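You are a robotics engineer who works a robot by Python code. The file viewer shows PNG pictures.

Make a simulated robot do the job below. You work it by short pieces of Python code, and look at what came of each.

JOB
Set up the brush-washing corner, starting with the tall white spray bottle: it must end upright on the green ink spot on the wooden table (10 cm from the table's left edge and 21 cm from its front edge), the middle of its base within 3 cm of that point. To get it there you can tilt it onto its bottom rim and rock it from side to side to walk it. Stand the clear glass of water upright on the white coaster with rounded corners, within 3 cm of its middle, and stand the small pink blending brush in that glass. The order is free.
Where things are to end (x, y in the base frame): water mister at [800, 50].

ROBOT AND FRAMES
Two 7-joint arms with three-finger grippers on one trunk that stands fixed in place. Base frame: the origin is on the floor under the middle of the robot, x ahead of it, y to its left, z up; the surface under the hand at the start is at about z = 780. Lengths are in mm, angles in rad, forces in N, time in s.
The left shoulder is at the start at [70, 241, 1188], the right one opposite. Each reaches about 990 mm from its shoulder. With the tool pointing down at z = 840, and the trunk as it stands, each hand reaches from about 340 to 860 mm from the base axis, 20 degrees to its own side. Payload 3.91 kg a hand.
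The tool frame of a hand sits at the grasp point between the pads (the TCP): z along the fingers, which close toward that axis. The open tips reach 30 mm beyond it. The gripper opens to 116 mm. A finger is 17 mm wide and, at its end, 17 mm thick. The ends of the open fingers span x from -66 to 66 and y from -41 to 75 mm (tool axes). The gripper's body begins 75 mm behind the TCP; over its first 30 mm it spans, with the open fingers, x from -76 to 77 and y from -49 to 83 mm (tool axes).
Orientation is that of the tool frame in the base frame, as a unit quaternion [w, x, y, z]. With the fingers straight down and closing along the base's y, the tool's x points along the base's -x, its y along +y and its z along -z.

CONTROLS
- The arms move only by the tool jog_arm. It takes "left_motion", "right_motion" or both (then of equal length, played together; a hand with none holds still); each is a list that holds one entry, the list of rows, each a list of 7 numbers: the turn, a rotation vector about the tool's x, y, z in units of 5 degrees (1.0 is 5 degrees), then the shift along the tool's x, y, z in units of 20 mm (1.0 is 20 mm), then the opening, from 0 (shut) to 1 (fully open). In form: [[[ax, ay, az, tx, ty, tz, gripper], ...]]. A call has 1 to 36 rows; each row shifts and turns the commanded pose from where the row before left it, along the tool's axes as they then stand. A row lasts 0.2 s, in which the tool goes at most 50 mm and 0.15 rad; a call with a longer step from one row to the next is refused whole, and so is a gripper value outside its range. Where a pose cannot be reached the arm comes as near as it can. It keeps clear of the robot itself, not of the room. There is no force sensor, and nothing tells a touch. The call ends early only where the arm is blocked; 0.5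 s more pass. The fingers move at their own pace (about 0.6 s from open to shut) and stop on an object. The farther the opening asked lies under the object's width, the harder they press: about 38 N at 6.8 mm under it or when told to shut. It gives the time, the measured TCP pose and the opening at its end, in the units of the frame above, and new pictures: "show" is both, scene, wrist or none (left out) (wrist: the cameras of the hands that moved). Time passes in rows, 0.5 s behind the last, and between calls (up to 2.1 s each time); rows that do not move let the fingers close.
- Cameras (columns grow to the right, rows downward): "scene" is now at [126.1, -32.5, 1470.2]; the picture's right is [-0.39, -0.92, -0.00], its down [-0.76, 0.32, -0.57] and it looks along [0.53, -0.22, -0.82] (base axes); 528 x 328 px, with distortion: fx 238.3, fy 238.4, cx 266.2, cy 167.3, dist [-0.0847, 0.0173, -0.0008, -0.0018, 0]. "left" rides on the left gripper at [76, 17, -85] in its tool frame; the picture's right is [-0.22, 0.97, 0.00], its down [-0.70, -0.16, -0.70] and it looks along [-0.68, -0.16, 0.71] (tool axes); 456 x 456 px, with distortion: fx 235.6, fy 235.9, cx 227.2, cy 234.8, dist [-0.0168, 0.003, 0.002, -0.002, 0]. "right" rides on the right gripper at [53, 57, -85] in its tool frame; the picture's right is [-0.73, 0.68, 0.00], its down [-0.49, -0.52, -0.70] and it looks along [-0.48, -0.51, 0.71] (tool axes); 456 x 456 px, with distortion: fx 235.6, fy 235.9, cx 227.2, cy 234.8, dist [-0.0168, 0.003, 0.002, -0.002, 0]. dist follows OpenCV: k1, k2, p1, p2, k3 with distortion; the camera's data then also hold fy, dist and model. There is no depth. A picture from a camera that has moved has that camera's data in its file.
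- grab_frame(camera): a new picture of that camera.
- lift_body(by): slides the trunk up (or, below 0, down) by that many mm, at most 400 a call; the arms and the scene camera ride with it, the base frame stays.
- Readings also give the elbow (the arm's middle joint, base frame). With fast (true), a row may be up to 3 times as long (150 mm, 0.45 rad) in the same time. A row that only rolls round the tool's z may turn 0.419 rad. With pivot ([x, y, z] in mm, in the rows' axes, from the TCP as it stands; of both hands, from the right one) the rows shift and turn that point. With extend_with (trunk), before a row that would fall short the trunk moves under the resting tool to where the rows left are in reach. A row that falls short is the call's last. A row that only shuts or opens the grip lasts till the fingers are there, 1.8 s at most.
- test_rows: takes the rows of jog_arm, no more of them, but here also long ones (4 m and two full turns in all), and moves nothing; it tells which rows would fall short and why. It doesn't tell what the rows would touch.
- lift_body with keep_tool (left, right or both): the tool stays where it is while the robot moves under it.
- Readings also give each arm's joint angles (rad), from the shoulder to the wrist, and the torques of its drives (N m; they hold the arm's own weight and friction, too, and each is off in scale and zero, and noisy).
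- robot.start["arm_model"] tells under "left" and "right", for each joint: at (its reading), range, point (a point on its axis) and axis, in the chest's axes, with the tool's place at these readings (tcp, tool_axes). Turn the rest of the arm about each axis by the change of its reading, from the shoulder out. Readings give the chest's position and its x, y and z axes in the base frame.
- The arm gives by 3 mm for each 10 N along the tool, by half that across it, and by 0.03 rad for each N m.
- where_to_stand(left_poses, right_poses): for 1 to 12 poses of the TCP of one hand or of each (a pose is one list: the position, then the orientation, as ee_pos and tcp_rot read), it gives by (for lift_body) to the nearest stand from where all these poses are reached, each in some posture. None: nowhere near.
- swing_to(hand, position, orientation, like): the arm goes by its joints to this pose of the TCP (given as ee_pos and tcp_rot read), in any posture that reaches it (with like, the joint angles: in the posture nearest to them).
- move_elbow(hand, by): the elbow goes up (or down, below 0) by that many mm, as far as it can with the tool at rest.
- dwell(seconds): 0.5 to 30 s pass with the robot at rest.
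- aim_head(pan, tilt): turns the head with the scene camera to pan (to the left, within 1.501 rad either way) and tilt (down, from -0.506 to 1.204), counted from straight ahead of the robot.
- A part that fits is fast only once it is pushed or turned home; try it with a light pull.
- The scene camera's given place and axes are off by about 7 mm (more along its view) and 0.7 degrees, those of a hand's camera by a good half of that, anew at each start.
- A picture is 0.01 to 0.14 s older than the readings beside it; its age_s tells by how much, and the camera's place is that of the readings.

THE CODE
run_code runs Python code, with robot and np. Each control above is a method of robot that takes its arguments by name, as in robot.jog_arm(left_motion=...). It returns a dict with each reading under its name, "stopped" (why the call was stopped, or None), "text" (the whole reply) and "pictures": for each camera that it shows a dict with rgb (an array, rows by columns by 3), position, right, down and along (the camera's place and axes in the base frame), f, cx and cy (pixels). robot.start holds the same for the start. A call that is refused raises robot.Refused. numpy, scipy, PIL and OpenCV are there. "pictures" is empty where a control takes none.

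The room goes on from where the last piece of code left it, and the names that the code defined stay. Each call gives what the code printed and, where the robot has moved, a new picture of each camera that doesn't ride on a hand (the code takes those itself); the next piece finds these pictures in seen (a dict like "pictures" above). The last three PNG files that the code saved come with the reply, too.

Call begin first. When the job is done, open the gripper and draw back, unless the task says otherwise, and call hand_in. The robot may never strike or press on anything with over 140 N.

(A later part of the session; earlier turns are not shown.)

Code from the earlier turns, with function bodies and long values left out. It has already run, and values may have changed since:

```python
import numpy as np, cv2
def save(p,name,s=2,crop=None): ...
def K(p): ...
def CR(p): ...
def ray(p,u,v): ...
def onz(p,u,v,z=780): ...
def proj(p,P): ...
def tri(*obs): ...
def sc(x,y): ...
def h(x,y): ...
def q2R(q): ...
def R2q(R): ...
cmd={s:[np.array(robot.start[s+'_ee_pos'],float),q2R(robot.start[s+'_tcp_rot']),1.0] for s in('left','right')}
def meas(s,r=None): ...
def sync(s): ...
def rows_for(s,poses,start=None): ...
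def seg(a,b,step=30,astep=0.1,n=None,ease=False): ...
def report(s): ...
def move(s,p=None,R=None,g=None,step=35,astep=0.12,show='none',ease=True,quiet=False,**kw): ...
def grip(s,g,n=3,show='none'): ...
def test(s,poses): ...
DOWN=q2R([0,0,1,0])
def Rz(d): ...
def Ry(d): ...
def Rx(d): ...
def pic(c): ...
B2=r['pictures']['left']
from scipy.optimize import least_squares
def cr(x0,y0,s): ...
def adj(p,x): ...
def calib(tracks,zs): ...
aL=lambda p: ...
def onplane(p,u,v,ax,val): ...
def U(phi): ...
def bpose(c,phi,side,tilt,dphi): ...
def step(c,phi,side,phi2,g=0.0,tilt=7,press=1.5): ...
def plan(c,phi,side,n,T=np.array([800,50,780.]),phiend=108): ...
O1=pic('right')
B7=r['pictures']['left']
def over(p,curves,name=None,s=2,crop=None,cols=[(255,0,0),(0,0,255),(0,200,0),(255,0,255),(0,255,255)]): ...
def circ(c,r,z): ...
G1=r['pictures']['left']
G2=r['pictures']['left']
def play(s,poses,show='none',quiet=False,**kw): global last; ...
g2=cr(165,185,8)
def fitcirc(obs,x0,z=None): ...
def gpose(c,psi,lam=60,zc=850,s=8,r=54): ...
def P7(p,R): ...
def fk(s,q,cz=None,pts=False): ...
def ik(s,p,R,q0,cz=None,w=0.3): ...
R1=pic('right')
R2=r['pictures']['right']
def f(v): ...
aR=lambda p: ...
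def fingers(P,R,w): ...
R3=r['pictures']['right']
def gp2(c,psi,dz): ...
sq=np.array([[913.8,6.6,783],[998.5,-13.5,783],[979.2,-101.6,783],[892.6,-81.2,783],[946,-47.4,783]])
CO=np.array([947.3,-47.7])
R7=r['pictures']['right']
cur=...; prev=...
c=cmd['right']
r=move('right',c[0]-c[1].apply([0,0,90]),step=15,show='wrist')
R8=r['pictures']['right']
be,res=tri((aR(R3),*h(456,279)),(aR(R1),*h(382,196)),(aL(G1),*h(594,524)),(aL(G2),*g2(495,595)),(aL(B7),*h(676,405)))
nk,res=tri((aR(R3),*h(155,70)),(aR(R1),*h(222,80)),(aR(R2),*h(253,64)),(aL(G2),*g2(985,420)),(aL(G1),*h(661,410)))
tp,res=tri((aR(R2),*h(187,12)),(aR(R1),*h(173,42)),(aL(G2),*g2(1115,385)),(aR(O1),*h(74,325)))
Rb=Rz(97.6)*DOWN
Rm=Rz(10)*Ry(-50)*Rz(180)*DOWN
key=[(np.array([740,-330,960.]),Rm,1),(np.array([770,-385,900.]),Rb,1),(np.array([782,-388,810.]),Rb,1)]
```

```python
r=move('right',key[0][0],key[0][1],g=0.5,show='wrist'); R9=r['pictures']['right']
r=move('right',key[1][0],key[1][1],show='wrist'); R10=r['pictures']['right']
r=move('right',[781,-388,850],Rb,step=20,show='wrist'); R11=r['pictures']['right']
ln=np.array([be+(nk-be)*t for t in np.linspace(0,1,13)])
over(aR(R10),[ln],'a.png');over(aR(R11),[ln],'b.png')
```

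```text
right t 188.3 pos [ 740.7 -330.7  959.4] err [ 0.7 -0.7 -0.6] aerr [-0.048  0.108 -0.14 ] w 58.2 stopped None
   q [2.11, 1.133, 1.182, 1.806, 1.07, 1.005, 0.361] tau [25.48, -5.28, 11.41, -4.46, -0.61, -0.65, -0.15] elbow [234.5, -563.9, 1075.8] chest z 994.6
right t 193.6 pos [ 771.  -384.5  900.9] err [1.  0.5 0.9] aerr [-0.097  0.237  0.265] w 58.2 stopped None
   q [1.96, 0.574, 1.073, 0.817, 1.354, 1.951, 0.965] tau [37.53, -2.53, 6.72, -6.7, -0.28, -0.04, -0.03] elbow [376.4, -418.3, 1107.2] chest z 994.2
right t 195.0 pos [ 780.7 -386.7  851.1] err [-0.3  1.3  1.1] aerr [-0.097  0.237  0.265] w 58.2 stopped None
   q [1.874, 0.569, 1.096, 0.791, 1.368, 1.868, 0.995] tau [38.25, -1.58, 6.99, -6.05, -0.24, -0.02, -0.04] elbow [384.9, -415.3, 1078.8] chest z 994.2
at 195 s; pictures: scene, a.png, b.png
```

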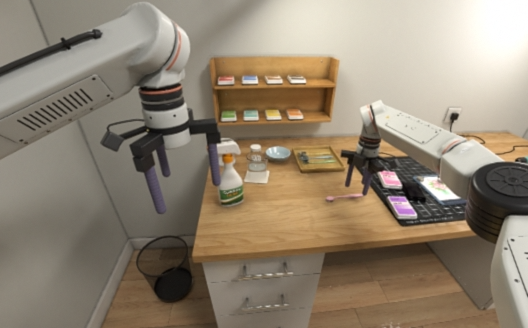

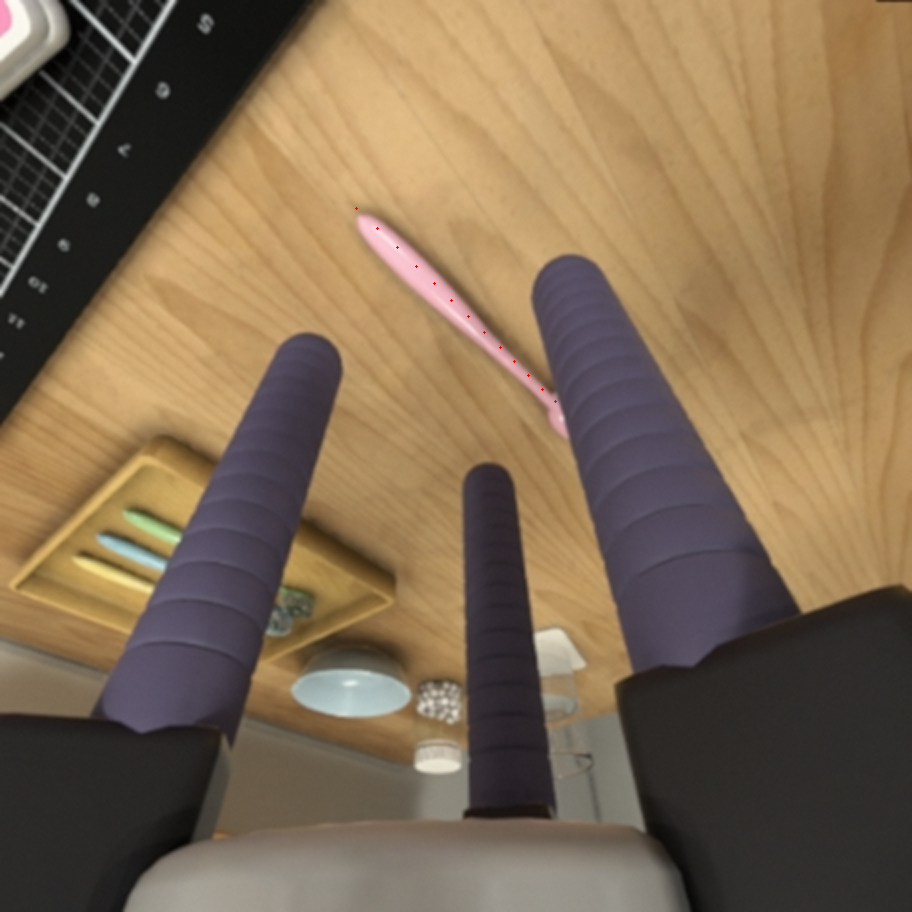

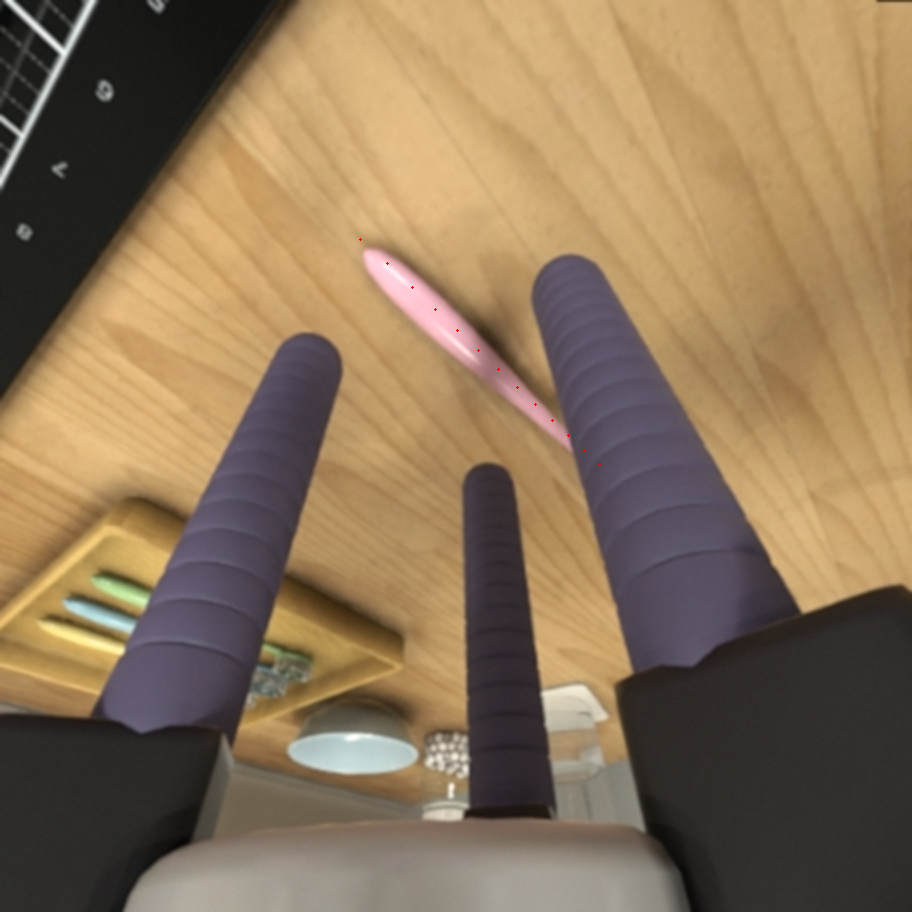

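```python
def pinkmask(p):
    im=p['rgb'].astype(float);r_,g_,b_=im[...,0],im[...,1],im[...,2]
    return np.clip(((b_-g_)/(r_+1)+0.19)/0.25,0,1)*(r_>110)
from scipy.ndimage import map_coordinates
def profile(p,A_,B_,ts,half=9):
    m=pinkmask(p);out=[]
    d=(B_-A_)/np.linalg.norm(B_-A_)
    for t in ts:
        P=A_+d*t;vd=P-p['position'];n=np.cross(d,vd);n/=np.linalg.norm(n)
        ss=np.linspace(-half,half,73);uv=proj(p,P+ss[:,None]*n)
        val=map_coordinates(m,[uv[:,1],uv[:,0]],order=1)
        k=val>0.5
        if k.sum()<6 or k[0] or k[-1]: continue
        out.append((t,P+n*ss[k].mean(),n,k.sum()*(ss[1]-ss[0])))
    return out
views={'R3':aR(R3),'R1':aR(R1),'R2':aR(R2),'R10':aR(R10),'R11':aR(R11),'G1':aL(G1),'G2':aL(G2),'B7':aL(B7),'B2':aL(B2)}
obs=[]
for k_,p in views.items():
    o=profile(p,be,nk,np.arange(10,100,10));obs+=[(k_,)+x for x in o]
    print(k_,[(int(x[0]),round(x[3],1)) for x in o], o[0][2] if o else None)
def f(v):
    A_=np.array([v[0],be[1],v[1]]);B_=np.array([v[2],nk[1],v[3]]);L=np.linalg.norm(nk-be)
    return np.array([((A_+(B_-A_)*t/L)-P)@n for _,t,P,n,w in obs])
s=least_squares(f,[be[0],be[2],nk[0],nk[2]],loss='soft_l1');print(s.x)
for k_ in views: print(k_,np.round([e for e,o in zip(s.fun,obs) if o[0]==k_],1))
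print(tri((aR(R3),*h(456,279)),(aR(R10),*h(358,215)),(aR(R11),*h(364,250)),(aL(G1),*h(594,524))))
```

```text
R3 [(10, np.float64(8.8)), (20, np.float64(10.5)), (30, np.float64(11.0)), (40, np.float64(10.8)), (50, np.float64(9.5)), (60, np.float64(8.5)), (70, np.float64(7.2)), (80, np.float64(6.0)), (90, np.float64(5.0))] [-0.832 -0.059 -0.552]
R1 [(10, np.float64(8.5)), (20, np.float64(10.2)), (30, np.float64(11.0)), (40, np.float64(10.8)), (50, np.float64(10.0)), (60, np.float64(8.8)), (70, np.float64(7.5)), (80, np.float64(6.0)), (90, np.float64(5.0))] [-0.801 -0.052 -0.596]
R2 [(10, np.float64(7.0)), (20, np.float64(9.8)), (30, np.float64(10.8)), (40, np.float64(10.5)), (50, np.float64(9.8)), (60, np.float64(8.8)), (70, np.float64(7.2)), (80, np.float64(6.0)), (90, np.float64(5.0))] [-0.774 -0.046 -0.631]
R10 [(10, np.float64(9.0)), (20, np.float64(11.0)), (30, np.float64(11.8)), (40, np.float64(11.2)), (50, np.float64(10.5)), (60, np.float64(9.5)), (70, np.float64(8.0)), (80, np.float64(6.8)), (90, np.float64(5.8))] [-0.948 -0.093 -0.304]
R11 [(10, np.float64(8.8)), (20, np.float64(11.0)), (30, np.float64(11.5)), (40, np.float64(11.0)), (50, np.float64(10.2)), (60, np.float64(8.5)), (70, np.float64(8.0)), (80, np.float64(6.8)), (90, np.float64(5.8))] [-0.937 -0.089 -0.337]
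G1 [(10, np.float64(8.2)), (20, np.float64(10.2)), (30, np.float64(10.8)), (40, np.float64(10.5)), (50, np.float64(10.0)), (60, np.float64(9.0)), (70, np.float64(7.5)), (80, np.float64(6.2)), (90, np.float64(5.5))] [-0.831 -0.059 -0.553]
G2 [(10, np.float64(8.2)), (20, np.float64(9.8)), (30, np.float64(10.0)), (40, np.float64(9.5)), (50, np.float64(9.0)), (60, np.float64(8.2)), (70, np.float64(7.0)), (80, np.float64(5.5)), (90, np.float64(4.8))] [-0.687 -0.028 -0.727]
B7 [(10, np.float64(9.0)), (20, np.float64(10.5)), (30, np.float64(11.2)), (40, np.float64(10.8)), (50, np.float64(10.0)), (60, np.float64(8.8)), (70, np.float64(7.2)), (80, np.float64(6.2)), (90, np.float64(5.5))] [-0.904 -0.078 -0.42 ]
B2 [(10, np.float64(7.0)), (20, np.float64(8.2)), (30, np.float64(8.5)), (40, np.float64(8.8)), (50, np.float64(8.5)), (60, np.float64(7.5)), (70, np.float64(6.2)), (80, np.float64(5.5)), (90, np.float64(4.2))] [-0.567 -0.006 -0.823]
[790.891 779.07  775.502 790.677]
R3 [1.8 1.7 1.6 1.6 1.7 1.6 1.7 1.8 1.7]
R1 [-0.1 -0.1 -0.3 -0.2 -0.2 -0.1 -0.1 -0.1 -0.2]
R2 [ 1.   0.3 -0.   0.   0.1 -0.   0.2  0.2  0.1]
R10 [0.4 0.4 0.2 0.2 0.3 0.3 0.3 0.4 0.4]
R11 [0.6 0.5 0.4 0.4 0.5 0.4 0.4 0.5 0.4]
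G1 [-1.2 -1.  -1.  -1.  -1.  -0.9 -0.9 -0.9 -1. ]
G2 [-1.7 -0.  -0.   0.1  0.   0.   0.1  0.2 -0. ]
B7 [-3.3 -3.3 -3.2 -3.2 -3.4 -3.1 -3.1 -3.1 -3. ]
B2 [ 0.2  0.4  0.2  0.2 -0.1  0.   0.   0.   0. ]
(array([ 789.447, -420.504,  782.872]), [1.7, 0.3, 0.9, 1.8])
at 195 s; pictures: none, as the robot has not moved
```

```python
Rb=Rz(97.1)*DOWN
move('right',[790.2,-384.3,830],Rb,g=0.42,step=12)
for z in(815,812,810.5,809):
    r=move('right',[790.2,-384.3,z],step=6,show='wrist')
R12=r['pictures']['right'];save(R12,'a.png',4,(130,110,330,290))
robot.aim_head(pan=-0.45,tilt=0.6)
save(pic('scene'),'s.png',8,(210,125,330,215))
```

```text
right t 195.9 pos [ 790.8 -384.6  829.1] err [ 0.6 -0.3 -0.9] aerr [-0.086  0.076  0.194] w 48.1 stopped None
   q [1.829, 0.539, 1.108, 0.735, 1.381, 1.834, 0.998] tau [38.11, -1.08, 6.69, -6.2, -0.2, -0.01, -0.01] elbow [393.6, -405.1, 1067.9] chest z 994.2
right t 197.0 pos [ 791.7 -384.8  814.8] err [ 1.5 -0.5 -0.2] aerr [-0.162 -0.01   0.194] w 48.1 stopped None
   q [1.808, 0.546, 1.115, 0.747, 1.382, 1.806, 1.019] tau [37.91, -1.46, 6.54, -6.14, -0.16, -0.03, -0.06] elbow [394.8, -407.4, 1055.5] chest z 994.2
right t 197.5 pos [ 790.4 -384.8  811.7] err [ 0.2 -0.5 -0.3] aerr [-0.162 -0.01   0.194] w 48.1 stopped None
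   q [1.805, 0.55, 1.117, 0.752, 1.382, 1.801, 1.025] tau [38.49, -1.26, 6.75, -6.19, -0.16, 0.01, -0.07] elbow [393.6, -407.0, 1057.2] chest z 994.2
right t 198.3 pos [ 791.7 -384.6  808.9] err [ 1.5 -0.3 -1.6] aerr [-0.162 -0.01   0.194] w 48.1 stopped None
   q [1.801, 0.548, 1.117, 0.75, 1.384, 1.798, 1.025] tau [38.47, -1.06, 6.45, -6.16, -0.18, -0.03, -0.06] elbow [396.9, -408.5, 1055.6] chest z 994.2
right t 198.8 pos [ 791.8 -384.6  808.8] err [ 1.6 -0.3 -0.2] aerr [-0.086  0.076  0.194] w 48.6 stopped None
   q [1.799, 0.545, 1.117, 0.742, 1.384, 1.799, 1.021] tau [35.81, -1.53, 6.05, -6.63, -0.31, -0.16, -0.14] elbow [393.2, -409.5, 1055.6] chest z 994.3
at 200 s; pictures: scene, a.png, s.png
```

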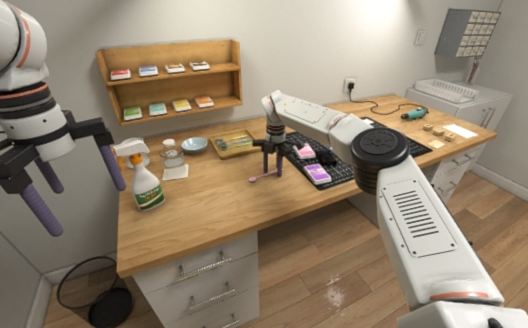

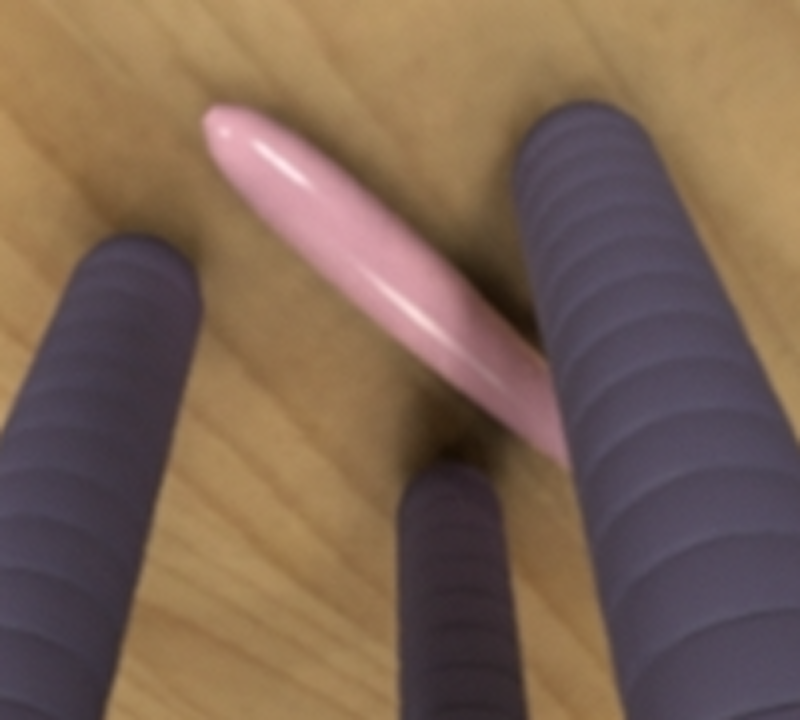

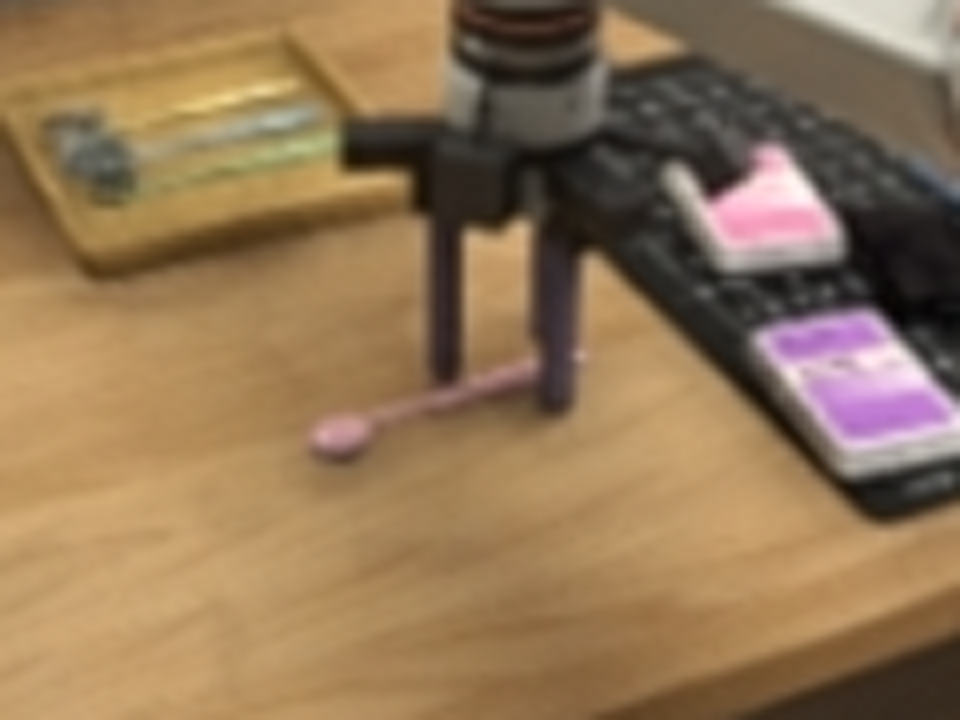

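```python
move('right',[789.7,-384.3,810],step=6,quiet=True)
c=cmd['right']
r=play('right',[(c[0],c[1],g) for g in(.32,.25,.21,.175,.14)],show='wrist'); R13=r['pictures']['right']
r=play('right',[(c[0],c[1],g) for g in(.11,)],show='wrist'); R14=r['pictures']['right']
save(np.hstack([p['rgb'][110:290,130:330] for p in(R13,R14)]),'a.png',4)
```

```text
right t 202.9 pos [ 791.4 -384.7  808.8] err [ 1.7 -0.4 -1.2] aerr [-0.086  0.076  0.194] w 18.4 stopped None
   q [1.799, 0.546, 1.117, 0.747, 1.384, 1.799, 1.023] tau [35.07, -1.77, 5.91, -5.56, 0.01, 0.23, -0.08] elbow [396.9, -409.3, 1056.5] chest z 994.2
right t 203.5 pos [ 791.6 -384.7  808.8] err [ 1.9 -0.4 -1.2] aerr [-0.01   0.162  0.194] w 18.1 stopped None
   q [1.798, 0.543, 1.117, 0.74, 1.386, 1.803, 1.018] tau [35.75, -1.76, 5.9, -5.94, -0.26, -0.11, -0.12] elbow [394.3, -404.5, 1056.1] chest z 994.3
at 204 s; pictures: scene, a.png
```

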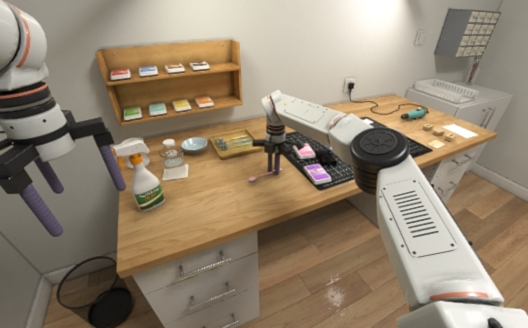

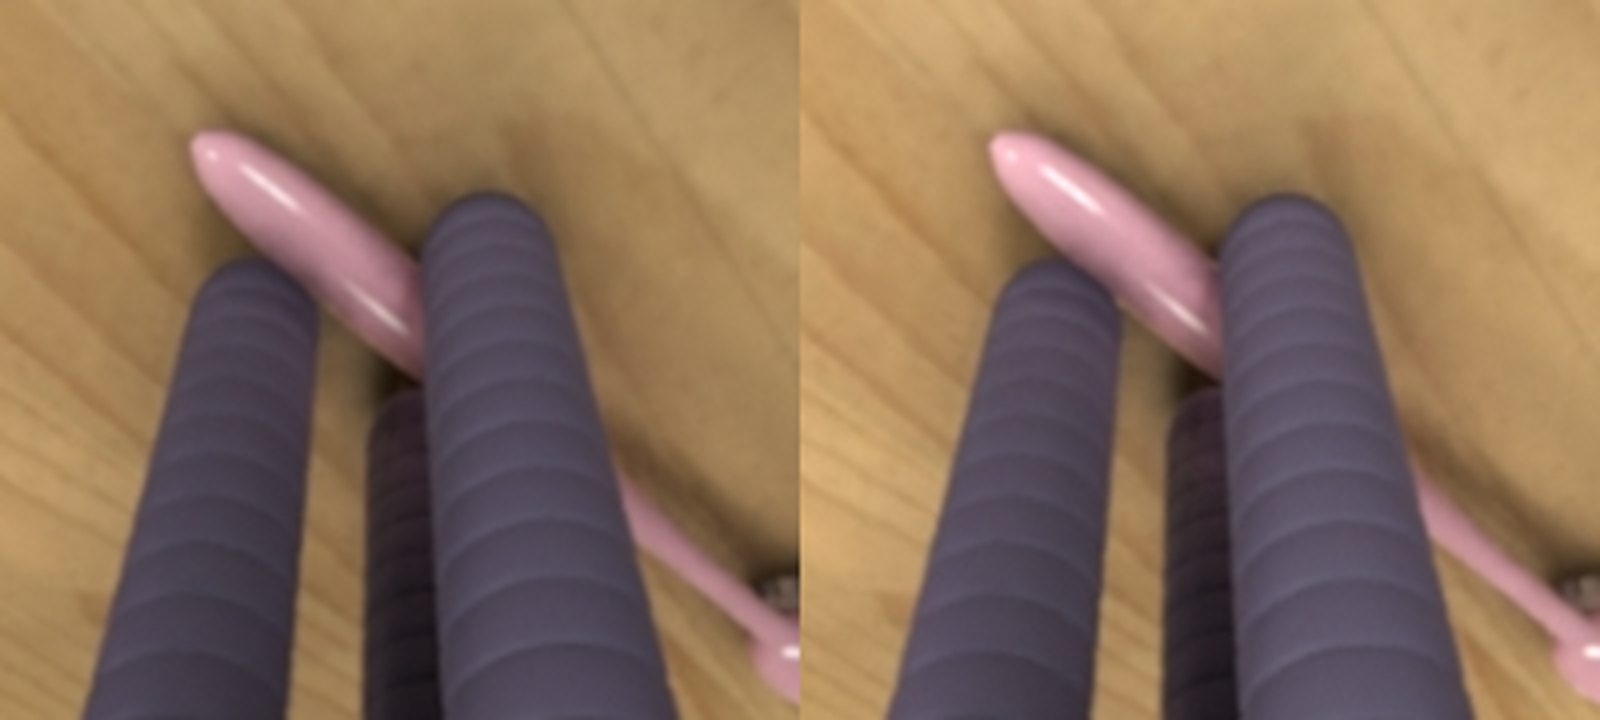

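```python
Pb=cmd['right'][0].copy()
r=move('right',Pb+[0,0,20],step=7,show='wrist'); R15=r['pictures']['right']
last=robot.dwell(seconds=2.0); R16=pic('right'); print(last['right_gripper_width'])
save(np.hstack([p['rgb'][130:330,150:370] for p in(R14,R15,R16)]),'a.png',3)
save(pic('scene'),'s.png',8,(210,125,330,215))
```

```text
right t 204.8 pos [ 789.9 -382.9  829.4] err [ 0.2  1.4 -0.6] aerr [-0.01   0.162  0.194] w 17.4 stopped None
   q [1.831, 0.541, 1.107, 0.744, 1.379, 1.838, 1.002] tau [38.0, -1.7, 6.15, -6.51, -0.21, 0.11, -0.13] elbow [393.0, -406.1, 1066.2] chest z 994.2
17.4
at 207 s; pictures: scene, a.png, s.png
```

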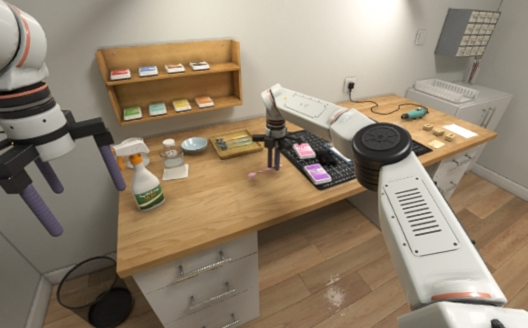

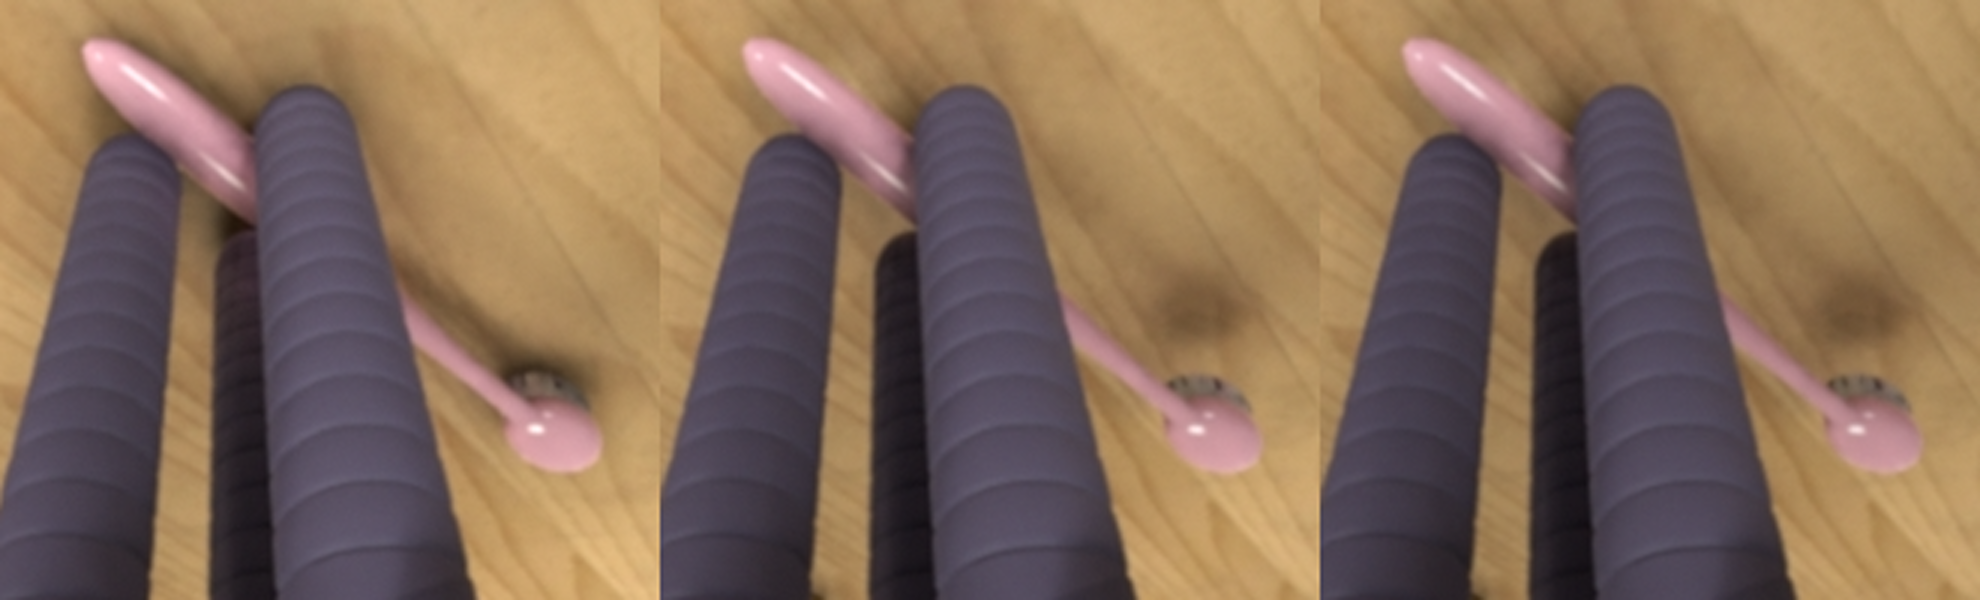

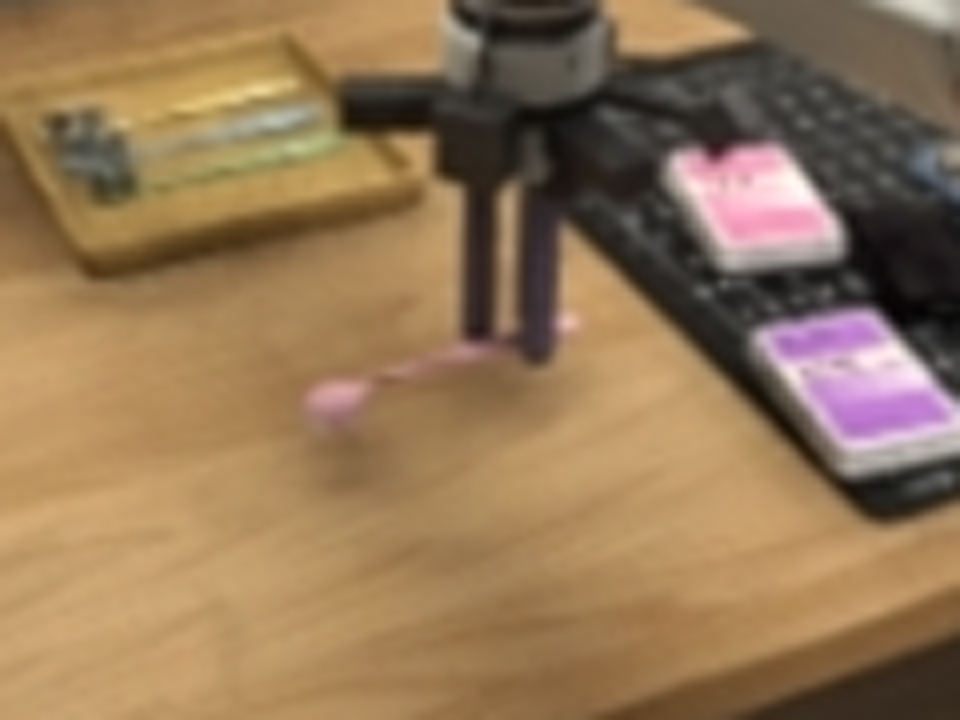

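```python
P_,R_=np.array([791.0,-384.3,809.3]),Rb
a3=cr(150,130,3)
pR=aR(R14);Pm=np.array(R14['position'])-Rb.apply([53,57,-85])
hc=Rb.inv().apply(onz(pR,*a3(555,433),792)-Pm);he=Rb.inv().apply(onz(pR,*a3(88,45),783)-Pm);print(Pm,hc,he)
TIP=he+(hc-he)/np.linalg.norm(hc-he)*151;print('tip',TIP)
r8=lambda x,y:h(x,y)
GC2=fitcirc([(aR(R8),*h(*q)) for q in[(327,290),(345,230),(405,203),(470,228),(505,275),(517,335),(495,398),(440,423),(380,402),(342,355)]],[947,-48,38.8],z=872.5)[:2]
def bp(xo,z,psi=14,lam=70):
    R=Rz(psi)*Ry(-lam)*Rz(180)*DOWN
    return np.r_[GC2,z]+xo*U(psi)-R.apply(TIP),R
for psi in(8,14,20,40):
  for lam in(66,72):
    qq=np.array([1.9,.6,1.15,1.2,1.2,.8,0.3]);o=[]
    for xo,z in((-2,900),(-8,850),(-14,797)):
        qq,e=ik('right',*bp(xo,z,psi,lam),qq);o.append(qq.round(2))
    print(psi,lam,round(e,1),o[0],o[-1])
```

```text
[ 791.912 -384.361  810.1  ] [-98.378   7.844  18.1  ] [33.988  4.675 27.1  ]
tip [-116.621    8.281   16.86 ]
[947.496 -49.49   39.417] [-0.   0.5 -0.5 -0.   0.2 -0.1  0.1 -0.2 -0.  -0. ]
8 66 0.0 [1.86 0.13 1.23 0.76 1.05 0.7  0.68] [1.76 0.19 1.18 0.92 0.75 0.65 1.01]
8 72 0.0 [1.84 0.22 1.29 0.94 0.7  0.7  0.94] [1.7  0.27 1.29 1.05 0.39 0.71 1.2 ]
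14 66 0.0 [1.84 0.16 1.28 0.77 1.17 0.63 0.51] [1.74 0.24 1.24 0.93 0.84 0.56 0.86]
14 72 0.0 [1.82 0.26 1.33 0.95 0.81 0.6  0.81] [1.66 0.32 1.36 1.07 0.46 0.59 1.08]
20 66 0.0 [1.81 0.19 1.35 0.77 1.32 0.59 0.28] [1.71 0.27 1.3  0.93 1.02 0.48 0.63]
20 72 0.0 [1.81 0.29 1.35 0.94 1.02 0.49 0.62] [1.64 0.35 1.42 1.06 0.62 0.47 0.9 ]
40 66 0.0 [ 1.67  0.17  1.74  0.56  1.72  0.78 -0.71] [ 1.52  0.28  1.73  0.76  1.7   0.62 -0.62]
40 72 0.0 [ 1.62  0.29  1.77  0.77  1.71  0.63 -0.6 ] [ 1.47  0.36  1.77  0.89  1.71  0.49 -0.59]
at 207 s; pictures: none, as the robot has not moved
```

```python
PS,LB=21,70
p1,Rf=bp(-2,903,PS,LB);print(p1)
g=cmd['right'][2]
key=[(np.array([770,-370,920.]),Rb,g),(np.array([790,-220,1020.]),Rf,g),(p1,Rf,g),(bp(-14,795,PS,LB)[0],Rf,g)]
test('right',key)
move('right',*key[0][:2],step=25,quiet=True)
r=move('right',*key[1][:2],step=25,astep=0.1,show='wrist'); R17=r['pictures']['right']
r=move('right',p1,Rf,step=22,show='wrist'); R18=r['pictures']['right']
Pm,Rm_=meas('right')
over(aR(R18),[circ(GC2,38.8,872.5),[Pm+Rm_.apply(TIP)]],'a.png')
robot.aim_head(pan=-0.1,tilt=0.55)
save(pic('scene'),'s.png',6,(190,90,350,220))
```

```text
[ 965.109  -33.859 1018.355]
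every row is in reach
right t 215.5 pos [ 791.  -220.3 1019.1] err [ 1.  -0.3 -0.9] aerr [ 0.406  0.11  -0.31 ] w 17.4 stopped None
   q [2.049, 0.988, 1.216, 1.77, 0.895, 0.581, 0.71] tau [27.66, -4.12, 11.74, -4.97, -0.69, -0.59, -0.11] elbow [277.0, -533.5, 1089.0] chest z 995.4
right t 220.3 pos [ 964.9  -33.4 1016.9] err [-0.209  0.459 -1.455] aerr [ 0.166 -0.192 -0.104] w 17.4 stopped None
   q [1.838, 0.265, 1.304, 0.906, 1.182, 0.492, 0.503] tau [40.63, 0.68, 8.64, -5.89, -0.45, -0.76, -0.17] elbow [426.3, -307.3, 1083.8] chest z 995.2
at 222 s; pictures: scene, a.png, s.png
```

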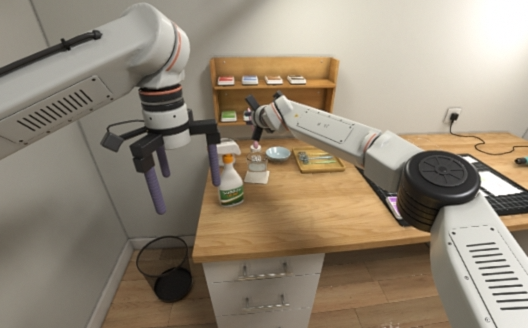

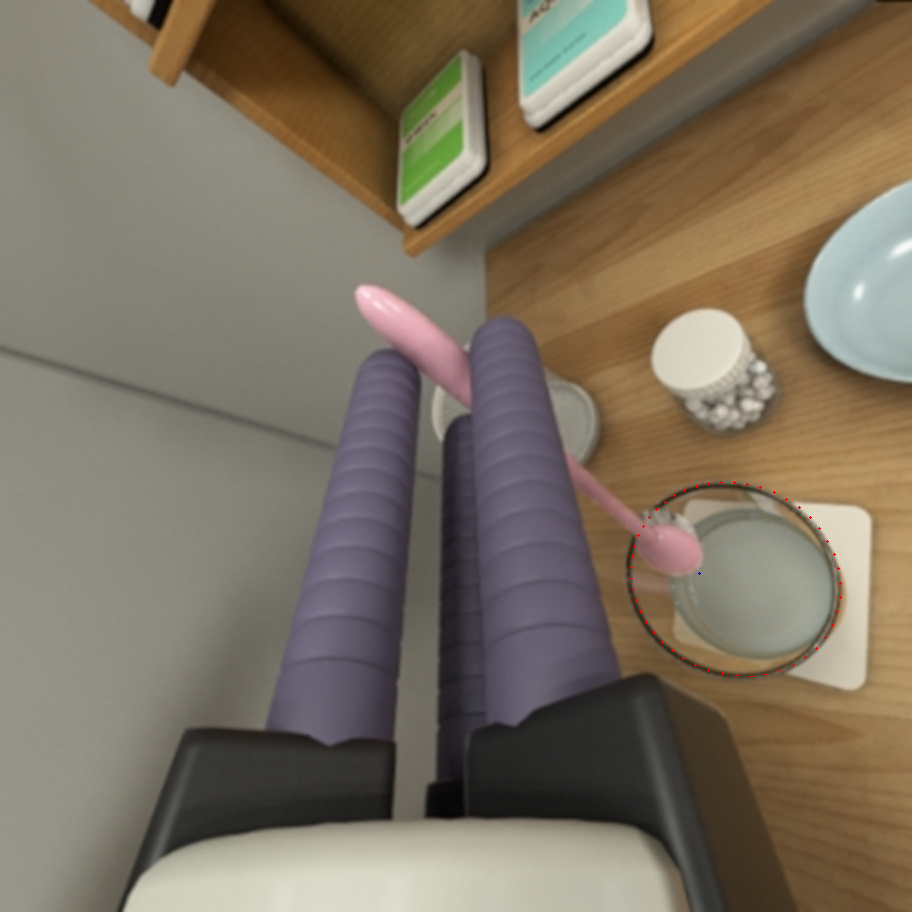

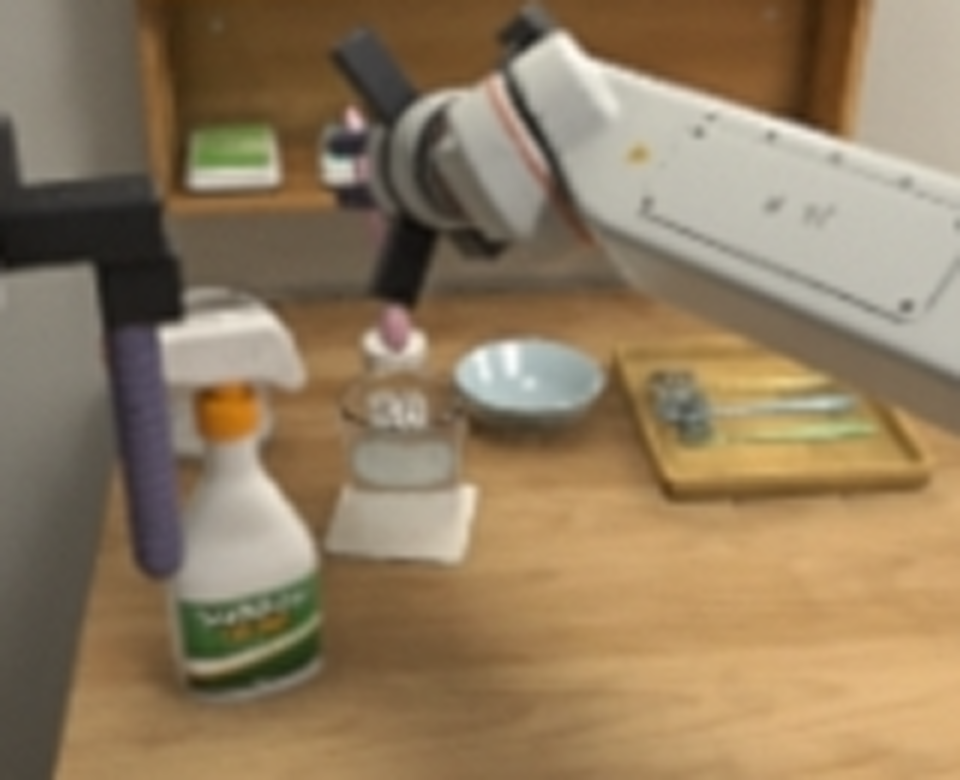

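```python
r=move('right',*bp(-6,850,PS,LB),step=14,show='wrist'); R19=r['pictures']['right']
r=move('right',*bp(-13,803,PS,LB),step=12,show='wrist'); R20=r['pictures']['right']
save(np.hstack([p['rgb'][130:380,160:420] for p in(R19,R20)]),'a.png',3.5)
save(pic('scene'),'s.png',6,(190,90,350,220))
```

```text
right t 223.0 pos [961.6 -34.8 965. ] err [ 0.226  0.493 -0.355] aerr [ 0.074 -0.209 -0.169] w 17.4 stopped None
   q [1.782, 0.293, 1.281, 0.97, 0.998, 0.44, 0.7] tau [40.92, 0.64, 8.94, -5.38, -0.42, -0.58, -0.19] elbow [427.2, -319.4, 1060.4] chest z 995.2
right t 224.8 pos [955.1 -38.5 918.3] err [ 0.261 -0.699 -0.055] aerr [ 0.139 -0.197 -0.261] w 17.4 stopped None
   q [1.71, 0.328, 1.302, 1.031, 0.784, 0.429, 0.869] tau [40.47, 0.22, 9.32, -4.68, -0.51, -0.59, -0.2] elbow [428.9, -330.0, 1038.0] chest z 995.2
at 225 s; pictures: scene, a.png, s.png
```

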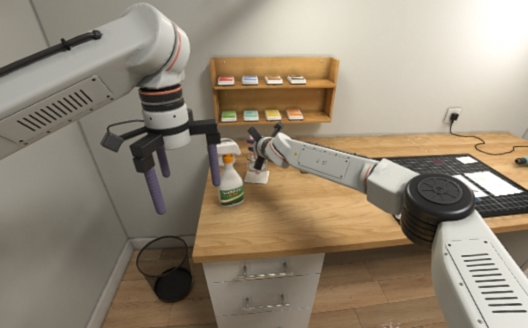

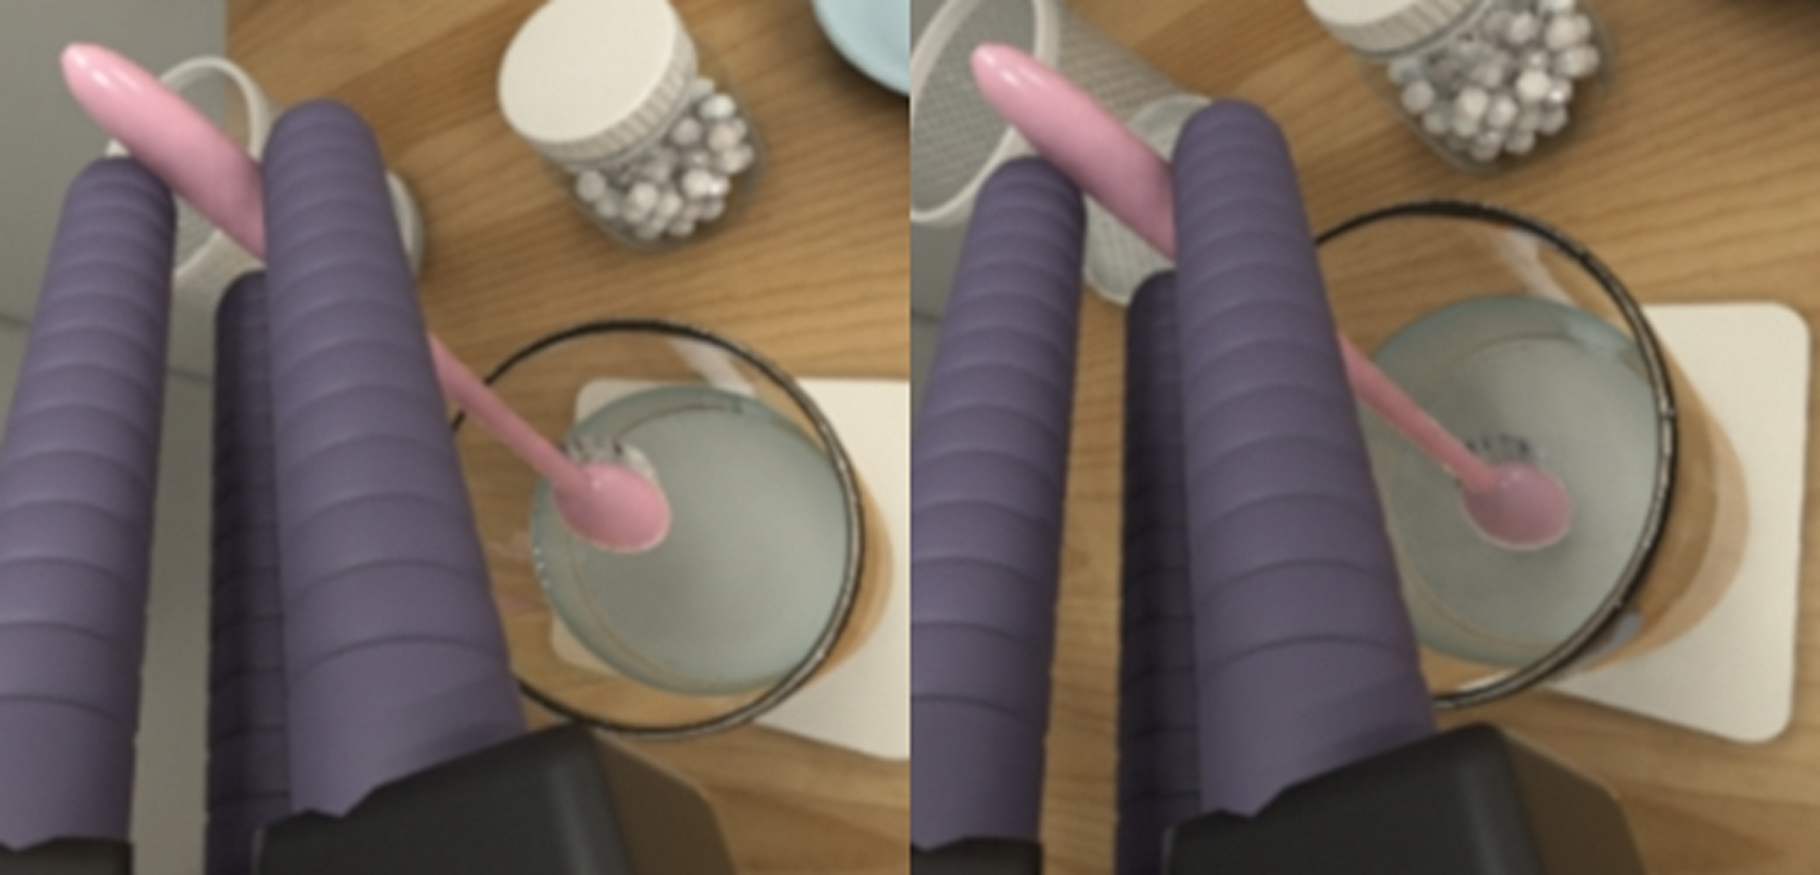

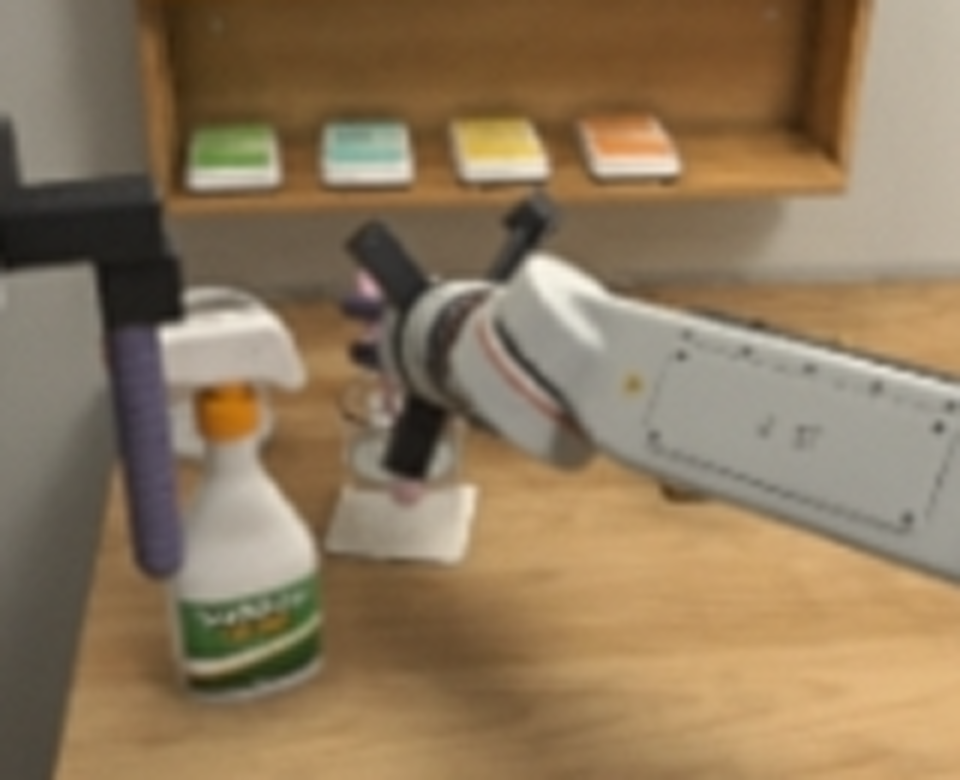

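```python
ims=[R20]
for z in(798,795,792.5):
    r=move('right',*bp(-16,z,PS,LB),step=4,show='wrist'); ims.append(r['pictures']['right'])
    m=pinkmask(ims[-1])[135:172,170:215];yy,xx=np.mgrid[:37,:45];m=m>.6;print(z,xx[m].mean(),yy[m].mean())
save(np.hstack([p['rgb'][130:330,165:385] for p in ims]),'a.png',2.2)
```

```text
right t 225.8 pos [950.  -38.9 913.8] err [-2.038 -0.024  0.445] aerr [ 0.057 -0.117 -0.157] w 17.4 stopped None
   q [1.703, 0.34, 1.309, 1.051, 0.749, 0.436, 0.892] tau [39.39, 0.18, 9.65, -5.08, -0.52, -0.52, -0.11] elbow [427.4, -335.1, 1033.5] chest z 995.2
798 25.32845744680851 22.55851063829787
right t 226.4 pos [952.  -39.1 911. ] err [-0.038 -0.224  0.645] aerr [ 0.057 -0.117 -0.157] w 17.4 stopped None
   q [1.698, 0.335, 1.309, 1.044, 0.749, 0.431, 0.892] tau [39.7, 0.19, 9.71, -4.96, -0.59, -0.48, -0.1] elbow [428.6, -332.0, 1033.5] chest z 995.2
795 25.338688085676036 22.585006693440427
right t 226.9 pos [953.6 -38.5 910.2] err [1.562 0.376 2.345] aerr [ 0.103 -0.366 -0.164] w 17.4 stopped None
   q [1.695, 0.332, 1.311, 1.037, 0.745, 0.428, 0.894] tau [36.67, 0.12, 8.6, -4.79, -0.34, -0.3, -0.05] elbow [429.6, -329.7, 1032.7] chest z 995.3
792.5 25.360480640854473 22.476635514018692
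at 227 s; pictures: scene, a.png
```

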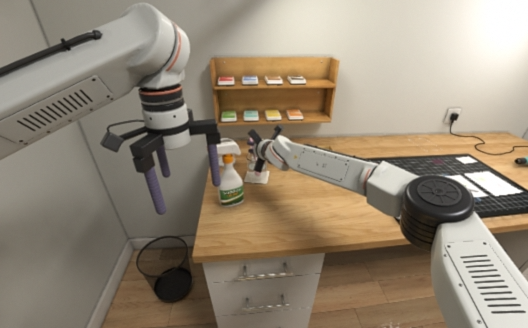

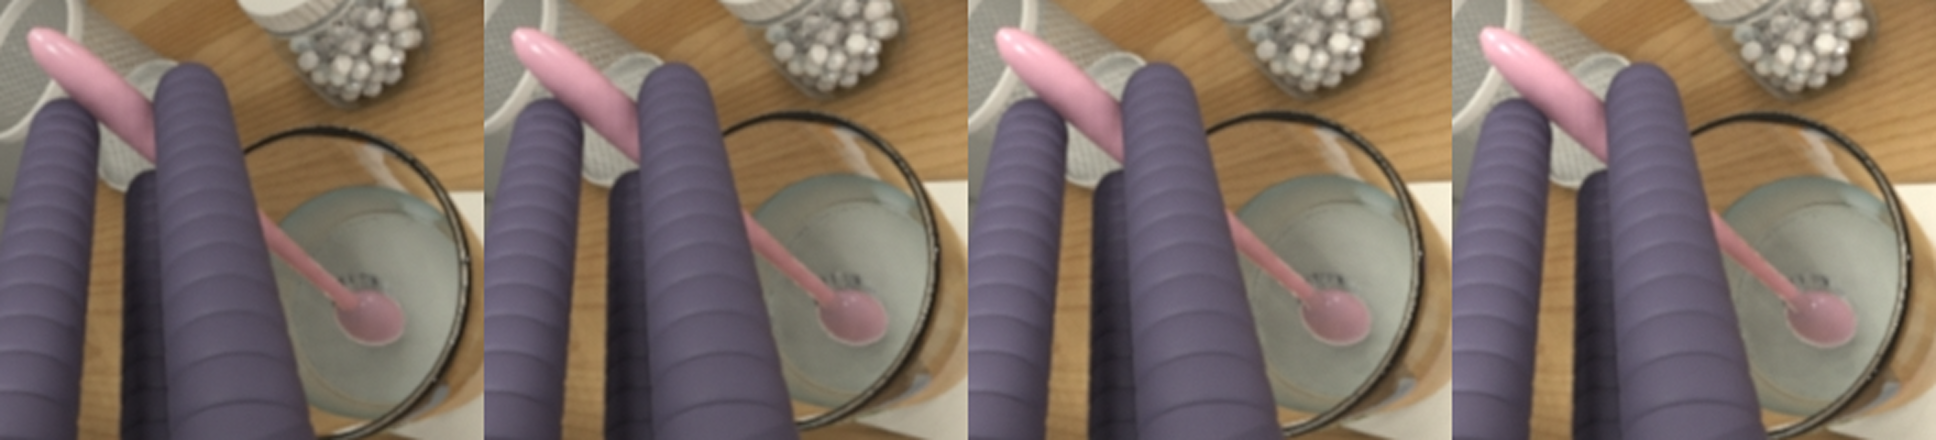

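```python
move('right',*bp(-16,795,PS,LB),step=4,quiet=True)
c=cmd['right']
r=play('right',[(c[0],c[1],g) for g in(.15,.19,.23)],show='wrist'); R21=r['pictures']['right']
last=robot.dwell(seconds=1.0); R22=pic('right')
save(np.hstack([p['rgb'][100:350,165:405] for p in(R21,R22)]),'a.png',3.5)
```

```text
right t 228.6 pos [952.9 -39.5 912.4] err [ 0.862 -0.624  2.045] aerr [ 0.185  0.069 -0.19 ] w 26.6 stopped None
   q [1.702, 0.332, 1.304, 1.033, 0.775, 0.426, 0.878] tau [40.39, 0.66, 9.41, -4.61, -0.6, -0.44, -0.08] elbow [429.1, -335.4, 1035.7] chest z 995.2
at 230 s; pictures: scene, a.png
```

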